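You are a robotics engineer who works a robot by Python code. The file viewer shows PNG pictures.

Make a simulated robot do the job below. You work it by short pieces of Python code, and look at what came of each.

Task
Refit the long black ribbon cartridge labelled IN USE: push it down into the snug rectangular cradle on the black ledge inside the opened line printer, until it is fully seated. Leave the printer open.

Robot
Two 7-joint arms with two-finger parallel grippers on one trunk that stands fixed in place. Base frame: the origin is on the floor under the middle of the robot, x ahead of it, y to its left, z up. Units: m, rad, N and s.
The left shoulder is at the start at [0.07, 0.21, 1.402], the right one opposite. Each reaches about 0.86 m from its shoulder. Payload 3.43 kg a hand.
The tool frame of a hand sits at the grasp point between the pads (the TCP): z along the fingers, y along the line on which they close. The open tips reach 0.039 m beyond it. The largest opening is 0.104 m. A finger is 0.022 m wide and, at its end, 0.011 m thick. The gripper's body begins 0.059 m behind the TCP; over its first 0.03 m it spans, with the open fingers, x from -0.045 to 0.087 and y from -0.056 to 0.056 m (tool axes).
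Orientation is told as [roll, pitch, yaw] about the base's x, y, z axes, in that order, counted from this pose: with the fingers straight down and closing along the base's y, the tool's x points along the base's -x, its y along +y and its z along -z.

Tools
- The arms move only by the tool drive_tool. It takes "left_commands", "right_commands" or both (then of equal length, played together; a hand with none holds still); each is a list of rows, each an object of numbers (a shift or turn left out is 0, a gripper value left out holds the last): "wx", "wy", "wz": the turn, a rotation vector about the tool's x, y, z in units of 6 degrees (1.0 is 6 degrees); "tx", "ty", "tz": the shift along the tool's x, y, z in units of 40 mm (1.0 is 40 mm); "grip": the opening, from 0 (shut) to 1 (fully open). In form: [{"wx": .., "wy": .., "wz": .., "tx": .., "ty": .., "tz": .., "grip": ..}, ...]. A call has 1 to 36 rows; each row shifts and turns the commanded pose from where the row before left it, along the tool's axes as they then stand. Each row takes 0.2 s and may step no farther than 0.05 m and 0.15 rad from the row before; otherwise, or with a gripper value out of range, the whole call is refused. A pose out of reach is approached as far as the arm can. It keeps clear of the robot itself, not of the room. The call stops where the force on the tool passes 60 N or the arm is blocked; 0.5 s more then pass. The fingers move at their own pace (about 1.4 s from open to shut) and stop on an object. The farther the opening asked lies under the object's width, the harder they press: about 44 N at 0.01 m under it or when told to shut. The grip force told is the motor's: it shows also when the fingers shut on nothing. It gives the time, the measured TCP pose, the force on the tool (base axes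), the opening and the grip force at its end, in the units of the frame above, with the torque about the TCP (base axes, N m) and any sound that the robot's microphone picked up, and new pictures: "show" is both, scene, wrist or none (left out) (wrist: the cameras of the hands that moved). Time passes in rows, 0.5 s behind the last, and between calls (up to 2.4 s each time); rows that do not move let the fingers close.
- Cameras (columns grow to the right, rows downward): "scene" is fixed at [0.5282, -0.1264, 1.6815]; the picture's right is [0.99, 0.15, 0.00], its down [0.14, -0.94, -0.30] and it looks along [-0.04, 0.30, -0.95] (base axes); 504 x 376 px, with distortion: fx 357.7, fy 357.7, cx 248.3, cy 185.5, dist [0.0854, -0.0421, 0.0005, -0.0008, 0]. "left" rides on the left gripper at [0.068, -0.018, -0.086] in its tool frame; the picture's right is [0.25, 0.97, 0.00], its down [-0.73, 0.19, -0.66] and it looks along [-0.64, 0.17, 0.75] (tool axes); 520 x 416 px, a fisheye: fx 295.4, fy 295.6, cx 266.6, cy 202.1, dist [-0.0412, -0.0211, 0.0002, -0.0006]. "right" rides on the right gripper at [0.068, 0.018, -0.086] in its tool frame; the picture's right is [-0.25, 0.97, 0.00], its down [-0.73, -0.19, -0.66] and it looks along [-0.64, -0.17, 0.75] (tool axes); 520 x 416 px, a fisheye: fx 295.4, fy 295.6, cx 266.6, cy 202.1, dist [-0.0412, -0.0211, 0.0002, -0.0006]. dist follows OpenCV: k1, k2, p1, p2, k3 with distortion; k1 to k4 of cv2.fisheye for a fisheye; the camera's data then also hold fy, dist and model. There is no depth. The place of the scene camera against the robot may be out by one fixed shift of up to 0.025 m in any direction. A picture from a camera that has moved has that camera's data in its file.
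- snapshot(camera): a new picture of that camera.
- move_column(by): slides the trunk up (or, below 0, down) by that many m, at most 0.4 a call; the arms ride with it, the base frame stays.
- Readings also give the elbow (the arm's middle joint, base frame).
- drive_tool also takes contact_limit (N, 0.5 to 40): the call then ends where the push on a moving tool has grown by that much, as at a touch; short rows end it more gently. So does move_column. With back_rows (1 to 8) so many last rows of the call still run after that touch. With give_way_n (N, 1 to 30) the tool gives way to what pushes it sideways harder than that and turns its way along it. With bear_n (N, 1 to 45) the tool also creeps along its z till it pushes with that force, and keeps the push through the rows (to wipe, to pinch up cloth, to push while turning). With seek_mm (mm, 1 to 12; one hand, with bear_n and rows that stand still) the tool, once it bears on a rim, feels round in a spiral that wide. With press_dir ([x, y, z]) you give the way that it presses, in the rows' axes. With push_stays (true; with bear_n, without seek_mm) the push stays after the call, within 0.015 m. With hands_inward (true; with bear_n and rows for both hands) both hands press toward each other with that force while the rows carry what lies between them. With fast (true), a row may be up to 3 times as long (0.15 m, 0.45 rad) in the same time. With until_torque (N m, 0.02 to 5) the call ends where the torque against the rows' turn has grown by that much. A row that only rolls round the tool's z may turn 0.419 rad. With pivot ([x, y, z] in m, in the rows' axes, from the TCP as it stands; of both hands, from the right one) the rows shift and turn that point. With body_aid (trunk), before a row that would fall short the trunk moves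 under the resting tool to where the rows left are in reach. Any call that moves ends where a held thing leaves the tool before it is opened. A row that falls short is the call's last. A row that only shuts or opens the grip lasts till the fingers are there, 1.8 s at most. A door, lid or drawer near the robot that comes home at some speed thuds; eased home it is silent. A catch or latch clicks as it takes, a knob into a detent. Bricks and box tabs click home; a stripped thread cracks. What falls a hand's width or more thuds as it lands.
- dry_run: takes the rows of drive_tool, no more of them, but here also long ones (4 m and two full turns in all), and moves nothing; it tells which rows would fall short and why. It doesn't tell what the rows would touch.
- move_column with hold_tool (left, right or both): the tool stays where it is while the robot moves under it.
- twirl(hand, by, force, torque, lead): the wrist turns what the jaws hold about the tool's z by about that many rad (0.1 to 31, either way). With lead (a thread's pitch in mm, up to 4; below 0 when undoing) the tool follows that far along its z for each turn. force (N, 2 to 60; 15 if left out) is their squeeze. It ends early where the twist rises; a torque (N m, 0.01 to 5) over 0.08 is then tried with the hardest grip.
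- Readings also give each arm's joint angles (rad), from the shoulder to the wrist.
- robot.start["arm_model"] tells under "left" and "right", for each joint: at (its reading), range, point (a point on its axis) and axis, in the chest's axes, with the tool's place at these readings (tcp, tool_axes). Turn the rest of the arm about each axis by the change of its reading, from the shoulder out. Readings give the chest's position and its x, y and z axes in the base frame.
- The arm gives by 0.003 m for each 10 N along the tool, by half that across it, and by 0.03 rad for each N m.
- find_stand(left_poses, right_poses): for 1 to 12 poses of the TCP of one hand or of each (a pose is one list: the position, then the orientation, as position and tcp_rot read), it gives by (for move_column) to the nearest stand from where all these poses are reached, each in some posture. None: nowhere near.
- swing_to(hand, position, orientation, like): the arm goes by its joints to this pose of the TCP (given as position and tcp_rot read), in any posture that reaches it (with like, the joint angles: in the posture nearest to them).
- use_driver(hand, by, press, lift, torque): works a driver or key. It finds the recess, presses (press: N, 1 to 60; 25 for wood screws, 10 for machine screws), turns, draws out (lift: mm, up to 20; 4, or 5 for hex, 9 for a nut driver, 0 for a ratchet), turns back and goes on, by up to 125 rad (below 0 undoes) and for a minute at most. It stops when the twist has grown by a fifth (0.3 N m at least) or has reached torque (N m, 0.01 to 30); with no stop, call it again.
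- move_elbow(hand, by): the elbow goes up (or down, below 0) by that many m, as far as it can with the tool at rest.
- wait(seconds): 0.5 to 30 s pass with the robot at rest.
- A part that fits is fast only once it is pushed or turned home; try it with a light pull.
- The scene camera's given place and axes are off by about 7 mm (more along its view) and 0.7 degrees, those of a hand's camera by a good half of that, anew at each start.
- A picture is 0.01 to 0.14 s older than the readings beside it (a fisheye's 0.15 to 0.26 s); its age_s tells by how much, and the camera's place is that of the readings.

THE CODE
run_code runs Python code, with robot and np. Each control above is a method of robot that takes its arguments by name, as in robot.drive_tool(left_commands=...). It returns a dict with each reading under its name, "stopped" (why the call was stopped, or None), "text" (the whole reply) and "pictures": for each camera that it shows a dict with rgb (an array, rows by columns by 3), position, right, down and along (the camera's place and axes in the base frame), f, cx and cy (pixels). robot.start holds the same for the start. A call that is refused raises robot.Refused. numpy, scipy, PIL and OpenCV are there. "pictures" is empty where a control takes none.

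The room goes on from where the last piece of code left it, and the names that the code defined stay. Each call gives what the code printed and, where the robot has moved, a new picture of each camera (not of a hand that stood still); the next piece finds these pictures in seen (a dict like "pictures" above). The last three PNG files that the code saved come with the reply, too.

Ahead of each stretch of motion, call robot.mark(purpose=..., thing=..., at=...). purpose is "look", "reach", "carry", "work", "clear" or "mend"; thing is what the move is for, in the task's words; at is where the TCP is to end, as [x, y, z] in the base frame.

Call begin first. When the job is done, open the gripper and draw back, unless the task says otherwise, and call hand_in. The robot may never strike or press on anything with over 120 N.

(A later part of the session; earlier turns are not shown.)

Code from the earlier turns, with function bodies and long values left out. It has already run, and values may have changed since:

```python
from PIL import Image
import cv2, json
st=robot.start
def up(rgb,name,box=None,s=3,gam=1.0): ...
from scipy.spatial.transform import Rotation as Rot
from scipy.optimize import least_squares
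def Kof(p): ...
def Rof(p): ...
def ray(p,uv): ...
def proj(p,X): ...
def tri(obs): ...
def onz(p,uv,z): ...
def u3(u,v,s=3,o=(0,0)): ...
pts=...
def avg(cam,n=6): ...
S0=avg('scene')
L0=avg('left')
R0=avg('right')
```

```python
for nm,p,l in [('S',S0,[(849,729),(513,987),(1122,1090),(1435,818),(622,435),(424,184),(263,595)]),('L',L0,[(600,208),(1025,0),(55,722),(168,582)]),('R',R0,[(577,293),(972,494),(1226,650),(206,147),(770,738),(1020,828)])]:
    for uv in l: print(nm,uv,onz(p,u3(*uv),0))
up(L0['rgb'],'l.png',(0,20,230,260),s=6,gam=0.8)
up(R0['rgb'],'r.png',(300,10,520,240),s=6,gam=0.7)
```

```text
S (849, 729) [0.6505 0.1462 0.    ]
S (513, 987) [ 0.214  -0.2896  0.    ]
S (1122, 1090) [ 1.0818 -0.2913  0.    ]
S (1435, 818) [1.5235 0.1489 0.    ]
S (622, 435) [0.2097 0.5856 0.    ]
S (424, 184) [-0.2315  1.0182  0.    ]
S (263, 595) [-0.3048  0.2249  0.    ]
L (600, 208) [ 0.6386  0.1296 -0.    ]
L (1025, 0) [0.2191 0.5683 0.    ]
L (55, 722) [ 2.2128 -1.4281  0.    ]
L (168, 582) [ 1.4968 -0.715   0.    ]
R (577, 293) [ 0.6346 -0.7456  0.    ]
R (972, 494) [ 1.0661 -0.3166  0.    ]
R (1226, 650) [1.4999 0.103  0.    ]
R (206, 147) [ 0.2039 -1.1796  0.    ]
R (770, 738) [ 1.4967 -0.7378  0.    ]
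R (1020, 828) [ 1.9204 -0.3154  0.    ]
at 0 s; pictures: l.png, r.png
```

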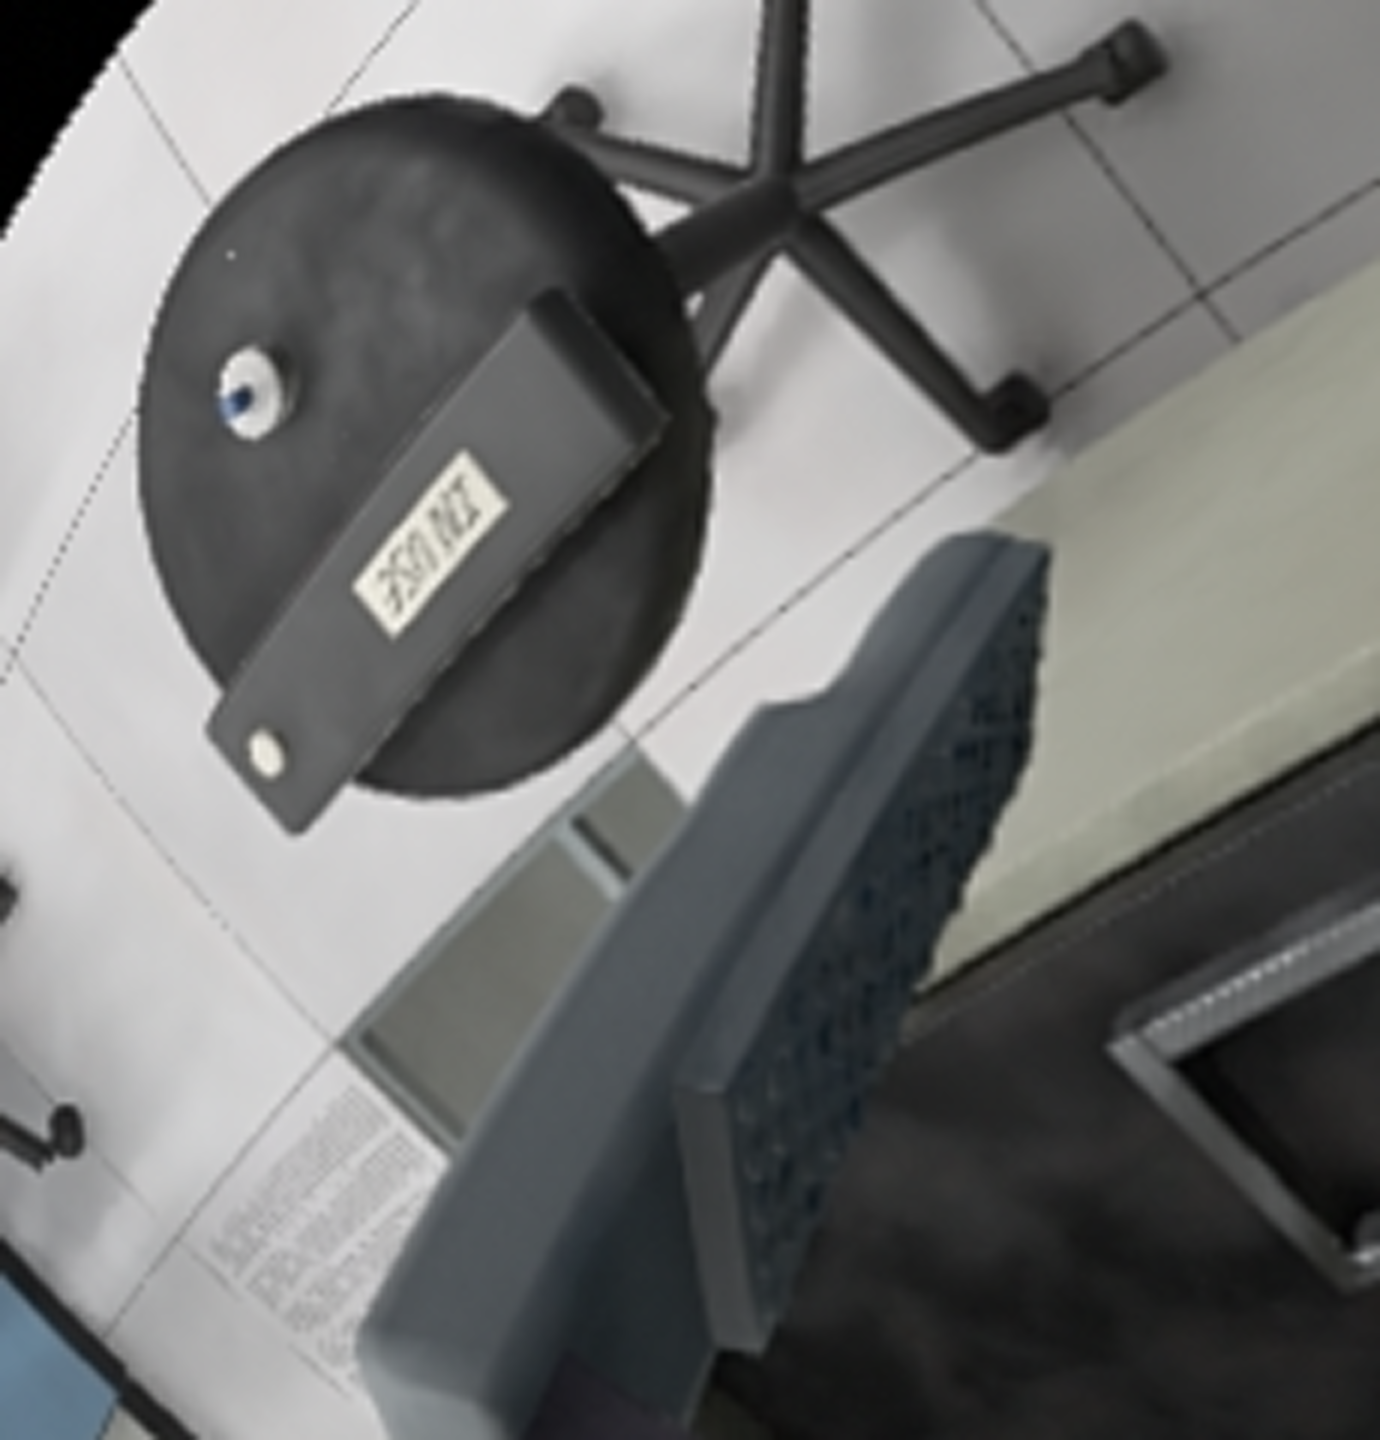

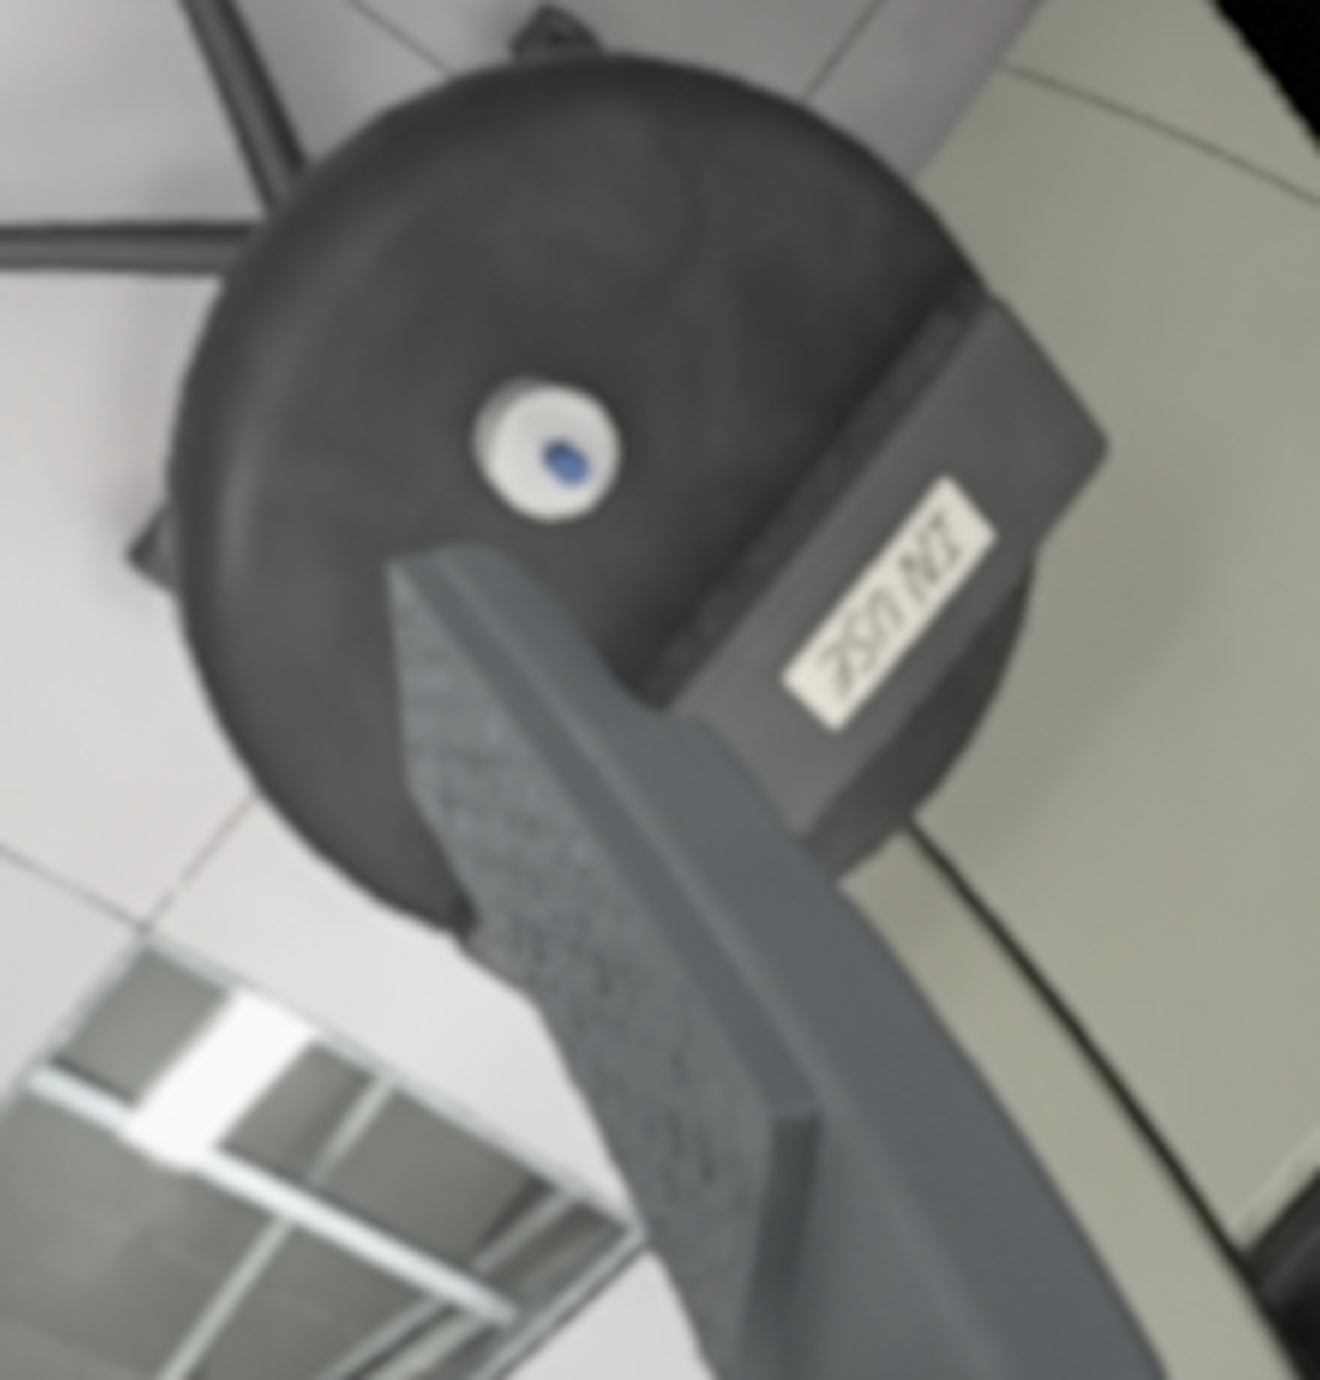

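```python
def adj(p,x):
    q=dict(p); R=Rot.from_rotvec(x[3:6]).as_matrix()@Rof(p)
    q['position']=np.array(p['position'])+x[:3]; q['right'],q['down'],q['along']=R.T; return q
def fr(c,a,s,d,z): return np.array([c[0]+s*np.cos(a)-d*np.sin(a),c[1]+s*np.sin(a)+d*np.cos(a),z])
cL=lambda u,v:u3(u,v,6,(0,20)); cR=lambda u,v:u3(u,v,6,(300,10)); cS=lambda u,v:u3(u,v,8,(200,235)); cS2=lambda u,v:u3(u,v,8,(215,40)); cL2=lambda u,v:u3(u,v,6,(170,80))
floor=[(0,u3(849,729),0,0),(0,u3(513,987),0,-1),(0,u3(1122,1090),1,0),(0,u3(1435,818),1,1),(0,u3(622,435),-1,0),(0,u3(424,184),-2,0),
(1,u3(600,208),0,0),(1,u3(168,582),2,0),(1,cL(637,740),1,0),(1,cL(175,1243),3,0),(1,cL(18,655),2,-1),
(2,u3(577,293),1,-1),(2,u3(972,494),1,0),(2,u3(206,147),1,-2),(2,u3(770,738),2,0),(2,u3(1020,828),2,1)]
lab=[(0,cS(533,265),-1,1),(0,cS(469,318),-1,-1),(0,cS(626,533),1,-1),(0,cS(692,476),1,1),
(1,cL(511,502),-1,1),(1,cL(466,449),-1,-1),(1,cL(351,586),1,-1),(1,cL(393,639),1,1),
(2,cR(998,537),-1,1),(2,cR(947,475),-1,-1),(2,cR(781,681),1,-1),(2,cR(835,733),1,1)]
car=[(0,cS(478,91),-1,1,0),(0,cS(318,218),-1,-1,0),(0,cS(832,925),1,-1,0),(0,cS(998,787),1,1,0),
(1,cL(640,452),-1,1,0),(1,cL(526,305),-1,-1,0),(1,cL(203,728),1,-1,0),(1,cL(296,840),1,1,0),(1,cL(672,418),-1,1,1),(1,cL(560,283),-1,-1,1),
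(2,cR(1112,445),-1,1,0),(2,cR(997,298),-1,-1,0)]
cra=[(0,cS2(126,270),-1,-1,'o',0),(0,cS2(375,103),-1,1,'o',0),(0,cS2(961,762),1,1,'o',0),(0,cS2(698,953),1,-1,'o',0),
(0,cS2(170,275),-1,-1,'i',0),(0,cS2(370,143),-1,1,'i',0),(0,cS2(712,906),1,-1,'i',0),
(1,cL2(1241,121),-1,-1,'o',0),(1,cL2(1369,481),-1,1,'o',0),(1,cL2(328,935),1,1,'o',0),(1,cL2(85,686),1,-1,'o',0),
(1,cL2(1207,183),-1,-1,'i',0),(1,cL2(1320,468),-1,1,'i',0),(1,cL2(333,893),1,1,'i',0),(1,cL2(155,705),1,-1,'i',0),
(1,cL2(1215,94),-1,-1,'o',1),(1,cL2(341,857),1,1,'i',1),(0,cS2(698,969),1,-1,'o',1),(0,cS2(365,168),-1,1,'i',1)]
def res(x,v=False):
    C=[adj(S0,x[0:6]),adj(L0,x[6:12]),adj(R0,x[12:18])]
    g=x[18:22];k=x[22:29];lb=x[29:33];c=x[33:41];r=[]
    for i,uv,a,b in floor: r+=list((proj(C[i],fr(g,g[2],a*g[3],b*g[3],0))[0]-uv)/.4)
    for i,uv,a,b in lab: r+=list((proj(C[i],fr(k,k[2],lb[0]+a*lb[2]/2,lb[1]+b*lb[3]/2,k[3]))[0]-uv)/.3)
    for i,uv,a,b,h in car: r+=list((proj(C[i],fr(k,k[2],a*k[4]/2,b*k[5]/2,k[3]-h*k[6]))[0]-uv)/.5)
    for i,uv,a,b,t,h in cra:
        w=c[6]*(t=='o'); r+=list((proj(C[i],fr(c,c[2],a*(c[4]/2+w),b*(c[5]/2+w),c[3]-h*c[7]))[0]-uv)/.5)
    tip=np.array(st['left_position'])+[0,-0.052-0.008,-0.039]
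    r+=list((proj(C[0],tip)[0]-u3(645,768,8,(120,0)))/1.2)
    r+=list(x[0:3]/.015)+list(x[3:6]/.008)+list(x[6:9]/.003)+list(x[9:12]/.005)+list(x[12:15]/.003)+list(x[15:18]/.005)
    return np.array(r)
x0=np.r_[np.zeros(18),.64,.13,-.785,.61, .62,-.1,-.78,.577,.295,.074,.03, -.04,0,.095,.03, .54,.41,-.78,.76,.3,.08,.012,.015]
sol=least_squares(res,x0,loss='soft_l1');X=sol.x
cov=np.linalg.inv(sol.jac.T@sol.jac);sd=np.sqrt(np.diag(cov))
for n,a,b in[('S',0,6),('L',6,12),('R',12,18),('grid',18,22),('cart',22,29),('lab',29,33),('cradle',33,41)]: print(n,X[a:b],sd[a:b])
print(np.round(res(X),1))
Sa,La,Ra=adj(S0,X[0:6]),adj(L0,X[6:12]),adj(R0,X[12:18])
```

```text
S [ 0.0045  0.0085 -0.0147 -0.0169  0.0089  0.0006] [0.0034 0.0041 0.0053 0.0031 0.0025 0.0036]
L [-0.0049 -0.0016  0.0073 -0.0038  0.0006 -0.0036] [0.0029 0.0027 0.0036 0.003  0.0027 0.0036]
R [ 0.      0.0028 -0.0001  0.0035 -0.0018  0.002 ] [0.0025 0.0038 0.0026 0.0031 0.0019 0.0036]
grid [ 0.6351  0.1227 -0.7824  0.6091] [0.0037 0.004  0.0036 0.002 ]
cart [ 0.612  -0.1119 -0.7791  0.5885  0.2931  0.0746  0.0273] [0.0028 0.0034 0.0047 0.0029 0.002  0.0011 0.0021]
lab [-0.0388  0.0005  0.0925  0.0311] [0.0008 0.0006 0.0007 0.0006]
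cradle [ 0.5384  0.4049 -0.781   0.7557  0.3081  0.0891  0.0124  0.0164] [0.0031 0.0028 0.0041 0.0036 0.0022 0.0011 0.0005 0.0012]
[-1.9  0.1  0.   0.4  0.6 -1.4 -0.1  0.1 -0.5  1.7  0.9 -0.5  0.9  0.4
 -0.4 -0.  -1.5  1.   1.4 -3.1 -1.3 -0.4 -0.2  0.5  0.9 -1.1  0.2  0.2
 -3.2  0.2  0.6  0.3  0.8 -0.4 -0.6 -0.4 -0.2  0.3  0.8  1.   0.1  1.
 -0.3 -0.9  1.5  0.6  1.8 -0.  -1.3 -1.4 -0.1  0.6  0.1 -0.2 -0.3 -0.6
  0.2  0.5  0.1 -0.4 -0.6  0.4 -0.3 -0.9 -0.8 -2.1 -0.9 -0.7 -0.1  1.2
 -0.5  0.4 -0.4  0.2  0.1 -0.9  2.5  1.6  3.7  0.9 -0.2 -0.6 -0.2  0.
  0.3  0.6  1.3 -0.3  0.8 -0.4 -0.5  0.3 -0.9 -0.5 -1.  -0.7  0.3  0.8
 -0.3 -0.4  0.9  0.7  0.9  0.1 -0.9 -0.6  0.8  0.9 -2.1 -1.6  0.4  0.
 -0.   0.2 -0.3  0.   0.5  1.  -0.8 -0.5  0.3  0.6 -1.  -2.1  1.1  0.1
 -1.6 -0.5  2.4 -0.8  0.1 -0.7  0.   0.9 -0.   0.7 -0.4  0.4]
at 0 s; pictures: none, as the robot has not moved
```

```python
CR=X[33:41].copy();CA=X[22:29].copy()
a=CR[2];es=np.array([np.cos(a),np.sin(a),0]);ed=np.array([-np.sin(a),np.cos(a),0]);c0=np.array([CR[0],CR[1],0])
def sdz(P): P=np.array(P)-c0; return np.array([P@es,P@ed,P[2]])
def dz(p,uv):
    o,d=ray(p,uv); return sdz(o)[1:],np.array([d@ed,d[2]])
def inter(A,B):
    t=np.linalg.solve(np.c_[A[1],-B[1]],B[0]-A[0]); return A[0]+t[0]*A[1]
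c4=lambda u,v:u3(u,v,4,(260,0)); c6=lambda u,v:u3(u,v,6,(280,120))
Ls={'ledgeback':c4(800,770),'drumlow':c4(900,925),'drumtop':c4(900,1165),'bar0':c4(900,1203),'bar1':c4(900,1352),'bar2':c4(950,1537)}
Ss={'rail0':c6(600,362),'rail1':c6(600,335),'rail2':c6(600,240),'rail3':c6(750,230)}
print(sdz(La['position']),sdz(Sa['position']))
for k,u in Ls.items():
    A=dz(La,u); print(k,np.degrees(np.arctan2(A[1][1],A[1][0])).round(1),{j:inter(A,dz(Sa,w)) for j,w in Ss.items()})
zl=CR[3]-CR[7]
print('ledge back',sdz(onz(La,Ls['ledgeback'],zl)),'ledge left corner',sdz(onz(La,c4(1012,668),zl)),sdz(onz(La,c4(940,135),zl)))
print('ledge right',sdz(onz(Sa,c6(485,745),zl)),sdz(onz(Sa,c6(765,535),zl)))
print('door top',[sdz(tri([(Sa,cS2(*p)),(La,cL2(*q))])[0]) for p,q in[((295,715),(520,190)),((335,690),(560,245))]])
def ons(p,uv,s):
    o,d=ray(p,uv); return sdz(o+d*(s-sdz(o)[0])/(d@es))
sr=sdz(onz(Sa,c6(765,535),zl))[0]
for uv in[(815,583),(850,598),(910,570),(980,515),(985,468)]: print(uv,ons(Sa,c6(*uv),sr))
```

```text
[-0.1058 -0.2464  1.1233] [ 0.364  -0.3753  1.6668]
ledgeback -39.9 {'rail0': array([-0.0212,  0.9349]), 'rail1': array([-0.0095,  0.9252]), 'rail2': array([0.0346, 0.8883]), 'rail3': array([0.1271, 0.8109])}
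drumlow -30.8 {'rail0': array([-0.0579,  1.0109]), 'rail1': array([-0.0493,  1.0058]), 'rail2': array([-0.0171,  0.9866]), 'rail3': array([0.0461, 0.9489])}
drumtop -20.0 {'rail0': array([-0.0836,  1.064 ]), 'rail1': array([-0.0768,  1.0615]), 'rail2': array([-0.0518,  1.0524]), 'rail3': array([-0.0045,  1.0352])}
bar0 -18.3 {'rail0': array([-0.0868,  1.0706]), 'rail1': array([-0.0802,  1.0685]), 'rail2': array([-0.056 ,  1.0605]), 'rail3': array([-0.0106,  1.0455])}
bar1 -11.2 {'rail0': array([-0.0981,  1.0939]), 'rail1': array([-0.0922,  1.0927]), 'rail2': array([-0.0708,  1.0885]), 'rail3': array([-0.0312,  1.0807])}
bar2 -0.2 {'rail0': array([-0.112 ,  1.1227]), 'rail1': array([-0.1069,  1.1227]), 'rail2': array([-0.0888,  1.1226]), 'rail3': array([-0.0558,  1.1225])}
ledge back [-0.2821  0.2127  0.7393] ledge left corner [-0.4416  0.2205  0.7393] [-0.432  -0.0829  0.7393]
ledge right [ 0.4312 -0.0816  0.7393] [0.4347 0.0755 0.7393]
door top [array([-0.0025, -0.1037,  0.7159]), array([-0.0026, -0.085 ,  0.7137])]
(815, 583) [ 0.4347 -0.0503  1.0011]
(850, 598) [ 0.4347 -0.0848  1.0808]
(910, 570) [ 0.4347 -0.0827  1.1113]
(980, 515) [ 0.4347 -0.0587  1.1122]
(985, 468) [ 0.4347 -0.0061  1.0401]
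at 0 s; pictures: none, as the robot has not moved
```

```python
AM=st['arm_model']['left']
def fk(q,chest=None,axes=None):
    chest=np.array(st['chest position'] if chest is None else chest); A=np.array(st['chest axes'] if axes is None else axes).T
    R=np.eye(3);t=np.zeros(3);P=[]
    for i in range(7):
        p=np.array(AM['point'][i]);ax=np.array(AM['axis'][i]);ax=ax/np.linalg.norm(ax)
        P.append(R@p+t)
        Ri=Rot.from_rotvec(ax*(q[i]-AM['at'][i])).as_matrix()
        t=R@(p-Ri@p)+t;R=R@Ri
    P.append(R@np.array(AM['tcp'])+t)
    return np.array(P)@A.T+chest, A@R@np.array(AM['tool_axes']).T
B0=np.diag([-1.,1,-1])
def rpy2R(r): return Rot.from_euler('xyz',r).as_matrix()@B0
def R2rpy(R): return Rot.from_matrix(R@B0).as_euler('xyz')
def W(s,d,z): return c0+s*es+d*ed+np.array([0,0,z])
def Rg(ang,lean,flip):
    R=Rot.from_euler('z',ang).as_matrix()@Rot.from_euler('y',-np.radians(lean)).as_matrix()@B0
    return R@np.diag([-1.,-1,1]) if flip else R
lo,hi=np.array(AM['range']).T
def ik(p,R,zc,q0,q3=None):
    ch=[0.004,0,zc]
    def f(q):
        P,Rt=fk(q,ch); r=list(P[-1]-p)+list(.3*Rot.from_matrix(Rt@R.T).as_rotvec())
        return r+([.02*(q[2]-q3)] if q3 is not None else list(.001*(q-q0)))
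    s=least_squares(f,np.clip(q0,lo+1e-3,hi-1e-3),bounds=(lo,hi)); return s.x,np.linalg.norm(s.fun[:6])
q0=np.array(st['left_joint angles'])
for zc in(1.0,1.15):
  for lean in(0,30,45,60):
    for q3 in(-1.8,-1.4,-1.0,-0.5):
        qq=q0.copy();qq[6]=1.5
        q,e=ik(W(0,0,.80),Rg(a,lean,0),zc,qq,q3)
        P,_=fk(q,[.004,0,zc])
        if e<.003: print(zc,lean,q.round(2),'el',sdz(P[3]).round(2),'j5',sdz(P[4]).round(2),'j6',sdz(P[5]).round(2))
for lean in (0,30,45,60):
  for fl in(0,1):
    r=robot.find_stand(left_poses=[[CA[0],CA[1],.6]+list(R2rpy(Rg(a,lean,fl))),list(W(0,0,.8))+list(R2rpy(Rg(a,lean,fl)))])
    print(lean,fl,r['text'])
```

```text
1.0 0 [ 1.96  0.83 -2.03  1.35 -1.47  0.29  1.26] el [-0.19 -0.12  1.09] j5 [ 0.01 -0.02  1.07] j6 [-0. -0.  1.]
1.0 0 [ 1.95  0.84 -2.02  1.35 -1.47  0.28  1.26] el [-0.19 -0.12  1.08] j5 [ 0.01 -0.02  1.07] j6 [-0. -0.  1.]
1.0 0 [ 1.95  0.84 -2.02  1.35 -1.47  0.28  1.26] el [-0.2  -0.12  1.08] j5 [ 0.   -0.02  1.07] j6 [-0. -0.  1.]
1.0 30 [ 1.84  1.23 -1.8   1.61 -1.09  0.28  1.25] el [-0.32 -0.14  1.03] j5 [-0.13 -0.02  1.04] j6 [-0.1   0.    0.97]
1.0 30 [ 1.56  1.23 -1.4   1.58 -1.25  0.21  1.19] el [-0.32 -0.13  1.  ] j5 [-0.13 -0.01  1.04] j6 [-0.1   0.    0.97]
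1.0 30 [ 1.3   1.19 -1.    1.54 -1.41  0.12  1.13] el [-0.31 -0.13  0.97] j5 [-0.13 -0.01  1.04] j6 [-0.1   0.    0.97]
1.0 30 [ 1.21  1.17 -0.86  1.53 -1.47  0.08  1.12] el [-0.31 -0.13  0.96] j5 [-0.14 -0.01  1.04] j6 [-0.1  -0.    0.97]
1.0 45 [ 1.74  1.37 -1.8   1.67 -0.78  0.36  1.23] el [-0.37 -0.16  1.01] j5 [-0.18 -0.02  1.  ] j6 [-0.14  0.    0.94]
1.0 45 [ 1.43  1.37 -1.4   1.66 -0.89  0.33  1.19] el [-0.37 -0.16  0.99] j5 [-0.19 -0.02  1.  ] j6 [-0.14  0.    0.94]
1.0 45 [ 1.13  1.34 -1.    1.64 -1.01  0.28  1.14] el [-0.36 -0.16  0.97] j5 [-0.19 -0.02  1.  ] j6 [-0.14  0.    0.94]
1.0 45 [ 0.81  1.24 -0.5   1.6  -1.24  0.19  1.05] el [-0.35 -0.15  0.93] j5 [-0.19 -0.01  1.  ] j6 [-0.14  0.    0.94]
1.0 60 [ 1.57  1.46 -1.8   1.68 -0.38  0.47  1.24] el [-0.39 -0.17  0.99] j5 [-0.23 -0.03  0.94] j6 [-0.17  0.    0.9 ]
1.0 60 [ 1.23  1.46 -1.4   1.68 -0.46  0.46  1.21] el [-0.4  -0.17  0.98] j5 [-0.23 -0.03  0.94] j6 [-0.17  0.    0.9 ]
1.0 60 [ 0.89  1.45 -1.    1.67 -0.54  0.44  1.17] el [-0.4  -0.18  0.97] j5 [-0.23 -0.03  0.94] j6 [-0.17  0.    0.9 ]
1.0 60 [ 0.52  1.37 -0.5   1.66 -0.72  0.41  1.1 ] el [-0.39 -0.18  0.94] j5 [-0.23 -0.03  0.95] j6 [-0.17  0.    0.9 ]
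1.15 0 [ 1.52  0.85 -1.8   1.25 -1.31  0.05  1.2 ] el [-0.19 -0.11  1.13] j5 [ 0.   -0.    1.08] j6 [-0.  0.  1.]
1.15 0 [ 1.37  0.85 -1.47  1.19 -1.47 -0.1   1.11] el [-0.19 -0.12  1.1 ] j5 [-0.    0.01  1.07] j6 [-0.  0.  1.]
1.15 0 [ 1.36  0.85 -1.46  1.19 -1.47 -0.11  1.11] el [-0.19 -0.12  1.1 ] j5 [-0.    0.01  1.07] j6 [-0. -0.  1.]
1.15 30 [ 1.43  1.18 -1.8   1.5  -0.73  0.2   1.15] el [-0.31 -0.13  1.12] j5 [-0.13 -0.01  1.04] j6 [-0.1   0.    0.97]
1.15 30 [ 1.17  1.18 -1.4   1.47 -0.9   0.13  1.06] el [-0.31 -0.14  1.09] j5 [-0.13 -0.01  1.04] j6 [-0.1   0.    0.97]
1.15 30 [ 0.93  1.14 -1.    1.44 -1.07  0.05  0.96] el [-0.31 -0.14  1.06] j5 [-0.14 -0.    1.04] j6 [-0.1   0.    0.97]
1.15 30 [ 0.69  1.01 -0.5   1.37 -1.33 -0.13  0.83] el [-0.3  -0.16  1.01] j5 [-0.14  0.01  1.03] j6 [-0.1   0.    0.97]
1.15 45 [ 1.29  1.27 -1.8   1.51 -0.38  0.34  1.13] el [-0.34 -0.15  1.11] j5 [-0.18 -0.02  1.  ] j6 [-0.14  0.    0.94]
1.15 45 [ 1.02  1.27 -1.4   1.5  -0.54  0.31  1.04] el [-0.35 -0.15  1.08] j5 [-0.18 -0.02  1.  ] j6 [-0.14  0.    0.94]
1.15 45 [ 0.76  1.23 -1.    1.47 -0.71  0.26  0.94] el [-0.35 -0.16  1.06] j5 [-0.18 -0.02  1.  ] j6 [-0.14  0.    0.94]
1.15 45 [ 0.5   1.11 -0.5   1.42 -0.98  0.15  0.79] el [-0.34 -0.17  1.01] j5 [-0.19 -0.01  1.  ] j6 [-0.14  0.    0.94]
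1.15 60 [ 1.11  1.28 -1.8   1.44  0.04  0.5   1.18] el [-0.35 -0.15  1.09] j5 [-0.22 -0.03  0.94] j6 [-0.17  0.    0.9 ]
1.15 60 [ 0.84  1.29 -1.4   1.44 -0.14  0.5   1.08] el [-0.36 -0.16  1.07] j5 [-0.22 -0.03  0.95] j6 [-0.17  0.    0.9 ]
1.15 60 [ 0.58  1.25 -1.    1.43 -0.34  0.48  0.96] el [-0.37 -0.17  1.05] j5 [-0.22 -0.03  0.95] j6 [-0.17  0.    0.9 ]
1.15 60 [ 0.34  1.14 -0.5   1.39 -0.66  0.42  0.77] el [-0.36 -0.19  1.01] j5 [-0.22 -0.02  0.95] j6 [-0.17  0.    0.9 ]
0 0 by: None
0 1 by: None
30 0 by: -0.6
30 1 by: -0.6
45 0 by: -0.5
45 1 by: -0.5
60 0 by: -0.5
60 1 by: -0.5
at 0 s; pictures: scene
```

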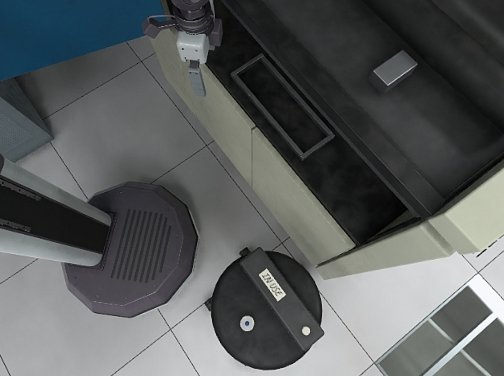

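```python
for zc in(0.92,1.0,1.1):
  for lean in(45,55):
    for q3 in(-1.8,-1.3,-0.7):
        qq=q0.copy();qq[6]=-1.5
        q,e=ik(np.array([CA[0],CA[1],.6])-.02*es,Rg(a,lean,1),zc,qq,q3)
        P,_=fk(q,[.004,0,zc])
        print(zc,lean,round(e,3),q.round(2),'el',sdz(P[3]).round(2),'j5',sdz(P[4]).round(2),'j6',sdz(P[5]).round(2))
for lean in (45,55):
    print(robot.find_stand(left_poses=[list(np.array([CA[0],CA[1],.6])-.02*es)+list(R2rpy(Rg(a,lean,1)))])['text'],robot.find_stand(left_poses=[list(W(-.02,0,.79))+list(R2rpy(Rg(a,lean,1)))])['text'])
def rows_from(poses,p0,R0_,grips=None):
    rows=[];p,R=np.array(p0),R0_
    for i,(pn,Rn) in enumerate(poses):
        t=R.T@(pn-p)/.04; w=Rot.from_matrix(R.T@Rn).as_rotvec()/np.radians(6)
        r=dict(zip(['tx','ty','tz','wx','wy','wz'],map(float,np.r_[t,w])))
        if grips is not None and grips[i] is not None: r['grip']=float(grips[i])
        rows.append(r);p,R=pn,Rn
    return rows
def line(p0,Ra_,p1,Rb,n,ease=True):
    w=Rot.from_matrix(Rb@Ra_.T).as_rotvec();out=[]
    for i in range(1,n+1):
        u=i/n; u=(.5*u+.5*(3*u*u-2*u**3)) if ease else u
        out.append((np.array(p0)+u*(np.array(p1)-p0),Rot.from_rotvec(w*u).as_matrix()@Ra_))
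    return out
def cur(r): return np.array(r['left_position']),rpy2R(r['left_tcp_rot'])
def rep(r):
    P,_=fk(r['left_joint angles'],r['chest position'],r['chest axes'])
    print('stopped',r['stopped'],'| tcp',sdz(r['left_position']),'rot',r['left_tcp_rot'],'F',r['left_contact_force'],'T',r['left_torque'],'w',r['left_grip_width'],r['left_finger_force'])
    print(' q',r['left_joint angles'],'chest',r['chest position'],'el',sdz(P[3]).round(3),'j5',sdz(P[4]).round(3),'j6',sdz(P[5]).round(3))
p,R=cur(st)
P1=W(0.05,-0.30,1.03);R1=rpy2R([0,0,np.radians(-5)])
q,e=ik(P1,R1,1.4,q0);print(q,e,sdz(fk(q)[0][3]))
print(robot.dry_run(left_commands=rows_from(line(p,R,P1,R1,6),p,R))['text'])
```

```text
0.92 45 0.0 [ 1.42  0.21 -1.8   1.53 -0.55 -0.48 -1.28] el [ 0.02 -0.19  0.86] j5 [ 0.21 -0.28  0.8 ] j6 [ 0.26 -0.32  0.74]
0.92 45 0.0 [ 1.11  0.23 -1.3   1.5  -0.79 -0.64 -1.61] el [-0.01 -0.21  0.77] j5 [ 0.21 -0.27  0.78] j6 [ 0.26 -0.32  0.74]
0.92 45 0.0 [ 0.77  0.06 -0.7   1.47 -0.99 -0.91 -2.06] el [-0.01 -0.28  0.68] j5 [ 0.2  -0.26  0.75] j6 [ 0.25 -0.32  0.74]
0.92 55 0.0 [ 1.31  0.29 -1.8   1.6  -0.27 -0.57 -1.49] el [-0.01 -0.18  0.82] j5 [ 0.18 -0.27  0.75] j6 [ 0.23 -0.32  0.71]
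0.92 55 0.0 [ 0.99  0.3  -1.3   1.59 -0.48 -0.65 -1.84] el [-0.04 -0.21  0.74] j5 [ 0.18 -0.27  0.74] j6 [ 0.23 -0.32  0.71]
0.92 55 0.0 [ 0.64  0.11 -0.7   1.57 -0.68 -0.83 -2.32] el [-0.05 -0.29  0.65] j5 [ 0.17 -0.27  0.71] j6 [ 0.23 -0.32  0.71]
1.0 45 0.0 [ 1.23  0.19 -1.8   1.37 -0.39 -0.47 -1.49] el [ 0.01 -0.21  0.87] j5 [ 0.21 -0.28  0.79] j6 [ 0.26 -0.32  0.74]
1.0 45 0.0 [ 0.94  0.2  -1.3   1.35 -0.57 -0.61 -1.89] el [-0.02 -0.23  0.8 ] j5 [ 0.2  -0.27  0.78] j6 [ 0.26 -0.32  0.74]
1.0 45 0.0 [ 0.62  0.04 -0.7   1.34 -0.66 -0.84 -2.45] el [-0.03 -0.31  0.72] j5 [ 0.19 -0.28  0.75] j6 [ 0.25 -0.32  0.74]
1.0 55 0.0 [ 1.13  0.25 -1.8   1.42 -0.1  -0.49 -1.7 ] el [-0.02 -0.2   0.84] j5 [ 0.18 -0.28  0.75] j6 [ 0.23 -0.32  0.71]
1.0 55 0.0 [ 0.84  0.25 -1.3   1.41 -0.28 -0.55 -2.09] el [-0.05 -0.24  0.77] j5 [ 0.17 -0.28  0.74] j6 [ 0.23 -0.32  0.71]
1.0 55 0.0 [ 0.52  0.08 -0.7   1.39 -0.45 -0.68 -2.62] el [-0.06 -0.33  0.7 ] j5 [ 0.16 -0.29  0.71] j6 [ 0.23 -0.32  0.71]
1.1 45 0.0 [ 1.01  0.1  -1.8   1.05 -0.21 -0.34 -1.72] el [ 0.01 -0.25  0.91] j5 [ 0.2  -0.29  0.79] j6 [ 0.26 -0.32  0.74]
1.1 45 0.0 [ 0.79  0.1  -1.3   1.03 -0.33 -0.43 -2.18] el [-0.02 -0.28  0.85] j5 [ 0.19 -0.29  0.78] j6 [ 0.25 -0.32  0.74]
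1.1 45 0.0 [ 0.54 -0.03 -0.7   1.02 -0.39 -0.6  -2.78] el [-0.03 -0.35  0.81] j5 [ 0.18 -0.3   0.76] j6 [ 0.25 -0.32  0.74]
1.1 55 0.0 [ 0.92  0.14 -1.8   1.05  0.05 -0.29 -1.86] el [-0.01 -0.26  0.88] j5 [ 0.17 -0.29  0.75] j6 [ 0.23 -0.32  0.71]
1.1 55 0.0 [ 0.7   0.13 -1.3   1.05 -0.12 -0.3  -2.3 ] el [-0.04 -0.29  0.83] j5 [ 0.16 -0.3   0.74] j6 [ 0.23 -0.32  0.71]
1.1 55 0.0 [ 0.47 -0.   -0.7   1.04 -0.3  -0.39 -2.85] el [-0.05 -0.36  0.79] j5 [ 0.16 -0.31  0.73] j6 [ 0.23 -0.32  0.71]
by: -0.5 by: -0.3
by: -0.5 by: -0.3
[ 1.3252  0.6176 -1.6603  2.1682 -1.4661 -0.2786  3.002 ] 0.0150916252737532 [-0.1122 -0.1309  1.3248]
left hand would fall short: row 5, 6 (row 5: joint 5, 7 at its end (1 is at the shoulder); short by 0.02 m and 0.0 rad; the last pose is in reach with the trunk moved by -0.1 m; with body_aid the robot looks for a place from which the rows are in reach)
at 0 s; pictures: scene
```

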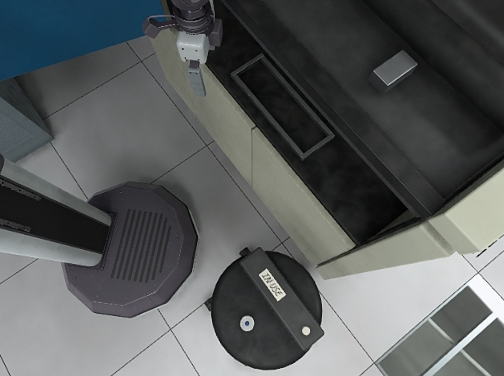

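```python
def Rq(lean,psi,ang=None):
    ang=a if ang is None else ang
    return Rot.from_euler('ZYZ',[ang,-np.radians(lean),np.radians(psi)]).as_matrix()@B0
pS,RS=cur(st)
camT=RS.T@(np.array(L0['position'])-pS);camR=RS.T@Rof(L0)
def camat(p,R):
    q=dict(L0);q['position']=p+R@camT;q['right'],q['down'],q['along']=(R@camR).T;return q
for P1,ln,ps in[(W(.07,-.27,1.0),20,25),(W(.05,-.27,1.0),20,30),(W(.02,-.26,1.0),20,25),(W(.0,-.25,1.0),20,20)]:
    R1=Rq(ln,ps);q,e=ik(P1,R1,1.4,q0);cm=camat(P1,R1)
    print(q.round(2),round(e,4),'el',sdz(fk(q)[0][3]),'cam',sdz(cm['position']))
    print(' cradle',proj(cm,[W(i*.16,j*.05,.756) for i in(-1,1) for j in(-1,1)]).round().tolist())
    print(' drum',proj(cm,[W(s,.05,.98) for s in(-.3,-.15,0,.15,.3,.43)]).round().tolist())
    print(' bar',proj(cm,[W(s,-.09,1.09) for s in(-.3,-.15,0,.15,.3,.43)]).round().tolist())
    print(robot.dry_run(left_commands=rows_from(line(p,R,P1,R1,7),p,R))['text'])
```

```text
[ 1.09  0.85 -1.53  2.19 -1.12 -0.6   2.36] 0.0 el [-0.2066 -0.1328  1.2833] cam [-0.0102 -0.3152  1.0607]
 cradle [[550.0, 69.0], [562.0, 121.0], [382.0, 157.0], [414.0, 191.0]]
 drum [[613.0, 215.0], [598.0, 259.0], [523.0, 302.0], [422.0, 326.0], [337.0, 334.0], [284.0, 334.0]]
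 bar [[514.0, 231.0], [589.0, 315.0], [506.0, 405.0], [347.0, 412.0], [251.0, 390.0], [205.0, 373.0]]
every row is in reach
[ 1.06  0.9  -1.53  2.24 -1.1  -0.61  2.42] 0.0 el [-0.2275 -0.1335  1.2851] cam [-0.0263 -0.3197  1.0621]
 cradle [[542.0, 94.0], [550.0, 145.0], [361.0, 169.0], [391.0, 204.0]]
 drum [[613.0, 243.0], [579.0, 285.0], [492.0, 320.0], [389.0, 335.0], [307.0, 337.0], [256.0, 334.0]]
 bar [[554.0, 260.0], [583.0, 348.0], [466.0, 420.0], [310.0, 412.0], [220.0, 385.0], [178.0, 367.0]]
every row is in reach
[ 1.04  1.01 -1.53  2.27 -1.04 -0.6   2.24] 0.0 el [-0.2653 -0.1361  1.2944] cam [-0.0602 -0.3052  1.0607]
 cradle [[529.0, 74.0], [544.0, 126.0], [352.0, 166.0], [387.0, 198.0]]
 drum [[615.0, 225.0], [580.0, 272.0], [488.0, 311.0], [387.0, 329.0], [310.0, 333.0], [265.0, 332.0]]
 bar [[540.0, 248.0], [583.0, 349.0], [446.0, 417.0], [300.0, 405.0], [224.0, 381.0], [188.0, 367.0]]
every row is in reach
[ 1.02  1.09 -1.54  2.28 -0.98 -0.57  2.08] 0.0 el [-0.2915 -0.1398  1.3038] cam [-0.0837 -0.2902  1.0594]
 cradle [[517.0, 54.0], [539.0, 107.0], [349.0, 162.0], [388.0, 192.0]]
 drum [[615.0, 205.0], [584.0, 257.0], [490.0, 301.0], [391.0, 322.0], [319.0, 329.0], [276.0, 331.0]]
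 bar [[516.0, 233.0], [585.0, 346.0], [436.0, 414.0], [300.0, 399.0], [233.0, 380.0], [201.0, 367.0]]
every row is in reach
at 0 s; pictures: scene
```

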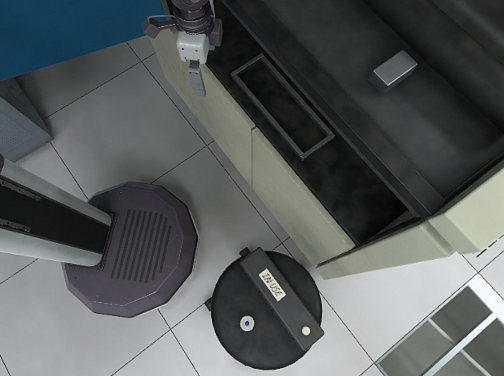

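```python
P1=W(.06,-.28,1.0);R1=Rq(35,25)
rows=rows_from(line(pS,RS,P1,R1,8),pS,RS)
d=robot.dry_run(left_commands=rows)['text'];print(d)
if 'every row' in d:
    robot.mark(purpose='reach',thing='ribbon cartridge labelled IN USE',at=P1.tolist())
    r=robot.drive_tool(left_commands=rows);rep(r)
    L1=avg('left');r1=r
    up(L1['rgb'],'l.png',s=3,gam=0.55)
```

```text
every row is in reach
stopped None | tcp [ 0.0613 -0.2802  0.9994] rot [-0.283, -0.546, -0.264] F [-0.1, 0.2, 0.1] T [-0.04, -0.01, 0.01] w 0.1039 0.1
 q [0.824, 1.058, -1.491, 2.279, -0.548, -0.71, 1.847] chest [0.0039, -0.0004, 1.4023] el [-0.297 -0.155  1.268] j5 [-0.095 -0.235  1.208] j6 [-0.056 -0.283  1.165]
at 3 s; pictures: scene, left, l.png
```

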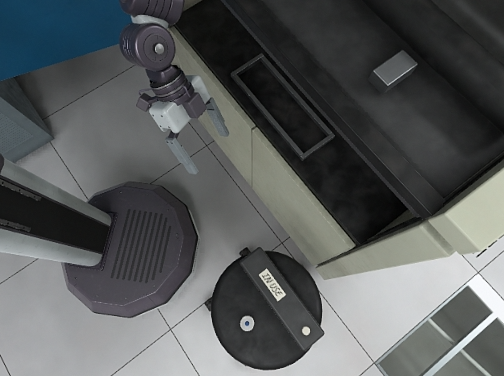

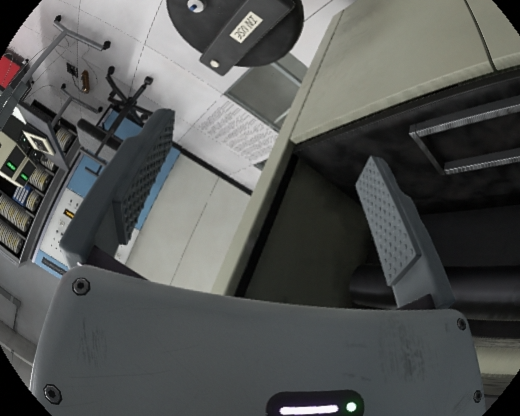

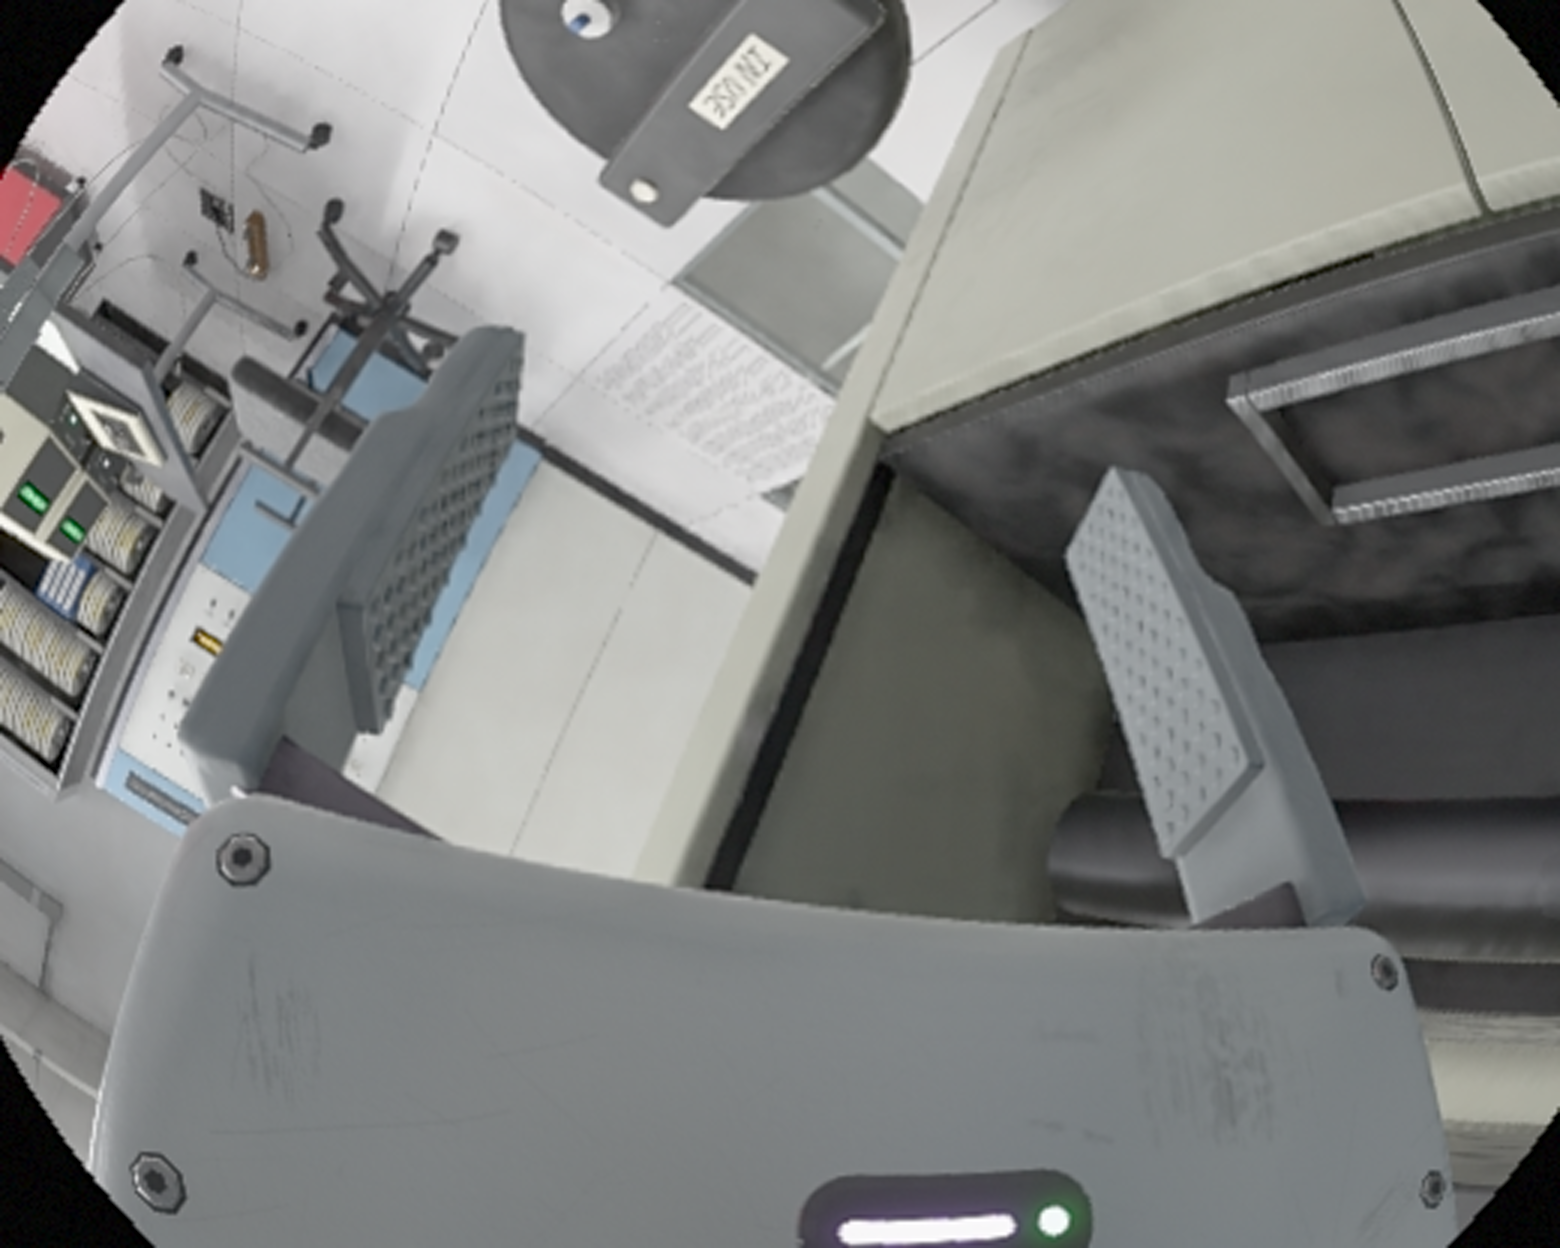

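```python
def adjL(p,x):
    Rm=Rof(p)@Rof(L0).T
    return adj(p,np.r_[Rm@x[:3],Rm@x[3:6]])
L1a=adjL(L1,X[6:12]);print(sdz(L1a['position']))
L1s={'ledgeback':u3(1400,630),'drumlow':u3(1400,798),'drumtop':u3(1450,960),'x1':u3(1470,1012),'x2':u3(1470,1040),'x3':u3(1470,1122)}
for k,u in L1s.items():
    A=dz(L1a,u);print(k,np.degrees(np.arctan2(A[1][1],A[1][0])).round(1),{j:inter(A,dz(La,w)).round(3) for j,w in Ls.items()})
for uv in[(1048,865),(1085,793),(1058,915),(1105,760),(730,888),(705,885),(893,475),(675,882)]: print(uv,ons(L1a,u3(*uv),.435))
up(L1['rgb'],'l.png',(400,220,520,416),s=7,gam=0.55)
print(proj(L1a,[W(s,-.09,z) for z in(1.07,1.09) for s in(-.1,0,.1)]))
S1=avg('scene');up(S1['rgb'],'s.png',(100,0,260,190),s=7,gam=.7)
```

```text
[-0.0384 -0.3287  1.0439]
ledgeback -29.2 {'ledgeback': array([0.207, 0.744]), 'drumlow': array([ 3.162, -0.909]), 'drumtop': array([-0.889,  1.357]), 'bar0': array([-0.793,  1.304]), 'bar1': array([-0.594,  1.192]), 'bar2': array([-0.472,  1.124])}
drumlow -18.3 {'ledgeback': array([-0.035,  0.946]), 'drumlow': array([0.157, 0.883]), 'drumtop': array([ 3.031, -0.07 ]), 'bar0': array([-63.024,  21.836]), 'bar1': array([-1.045,  1.282]), 'bar2': array([-0.572,  1.125])}
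drumtop -8.1 {'ledgeback': array([-0.115,  1.014]), 'drumlow': array([-0.046,  1.004]), 'drumtop': array([0.162, 0.974]), 'bar0': array([0.237, 0.964]), 'bar1': array([1.36 , 0.805]), 'bar2': array([-0.91 ,  1.126])}
x1 -4.8 {'ledgeback': array([-0.131,  1.027]), 'drumlow': array([-0.078,  1.023]), 'drumtop': array([0.063, 1.011]), 'bar0': array([0.106, 1.007]), 'bar1': array([0.515, 0.972]), 'bar2': array([-1.318,  1.128])}
x2 -3.1 {'ledgeback': array([-0.139,  1.034]), 'drumlow': array([-0.092,  1.031]), 'drumtop': array([0.024, 1.025]), 'bar0': array([0.057, 1.023]), 'bar1': array([0.335, 1.008]), 'bar2': array([-1.935,  1.13 ])}
x3 2.1 {'ledgeback': array([-0.159,  1.05 ]), 'drumlow': array([-0.126,  1.051]), 'drumtop': array([-0.056,  1.054]), 'bar0': array([-0.038,  1.055]), 'bar1': array([0.079, 1.059]), 'bar2': array([1.619, 1.116])}
(1048, 865) [0.435  0.1923 0.9363]
(1085, 793) [0.435  0.2091 0.8685]
(1058, 915) [0.435  0.2242 0.9701]
(1105, 760) [0.435  0.222  0.8341]
(730, 888) [ 0.435  -0.0664  1.0395]
(705, 885) [ 0.435  -0.0829  1.0437]
(893, 475) [ 0.435  -0.0685  0.7415]
(675, 882) [ 0.435  -0.1019  1.0489]
[[557.892  386.3528]
 [477.4226 394.0003]
 [382.8462 372.9739]
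 [544.8126 408.8236]
 [466.4103 416.5939]
 [374.3722 392.3217]]
at 3 s; pictures: l.png, s.png
```

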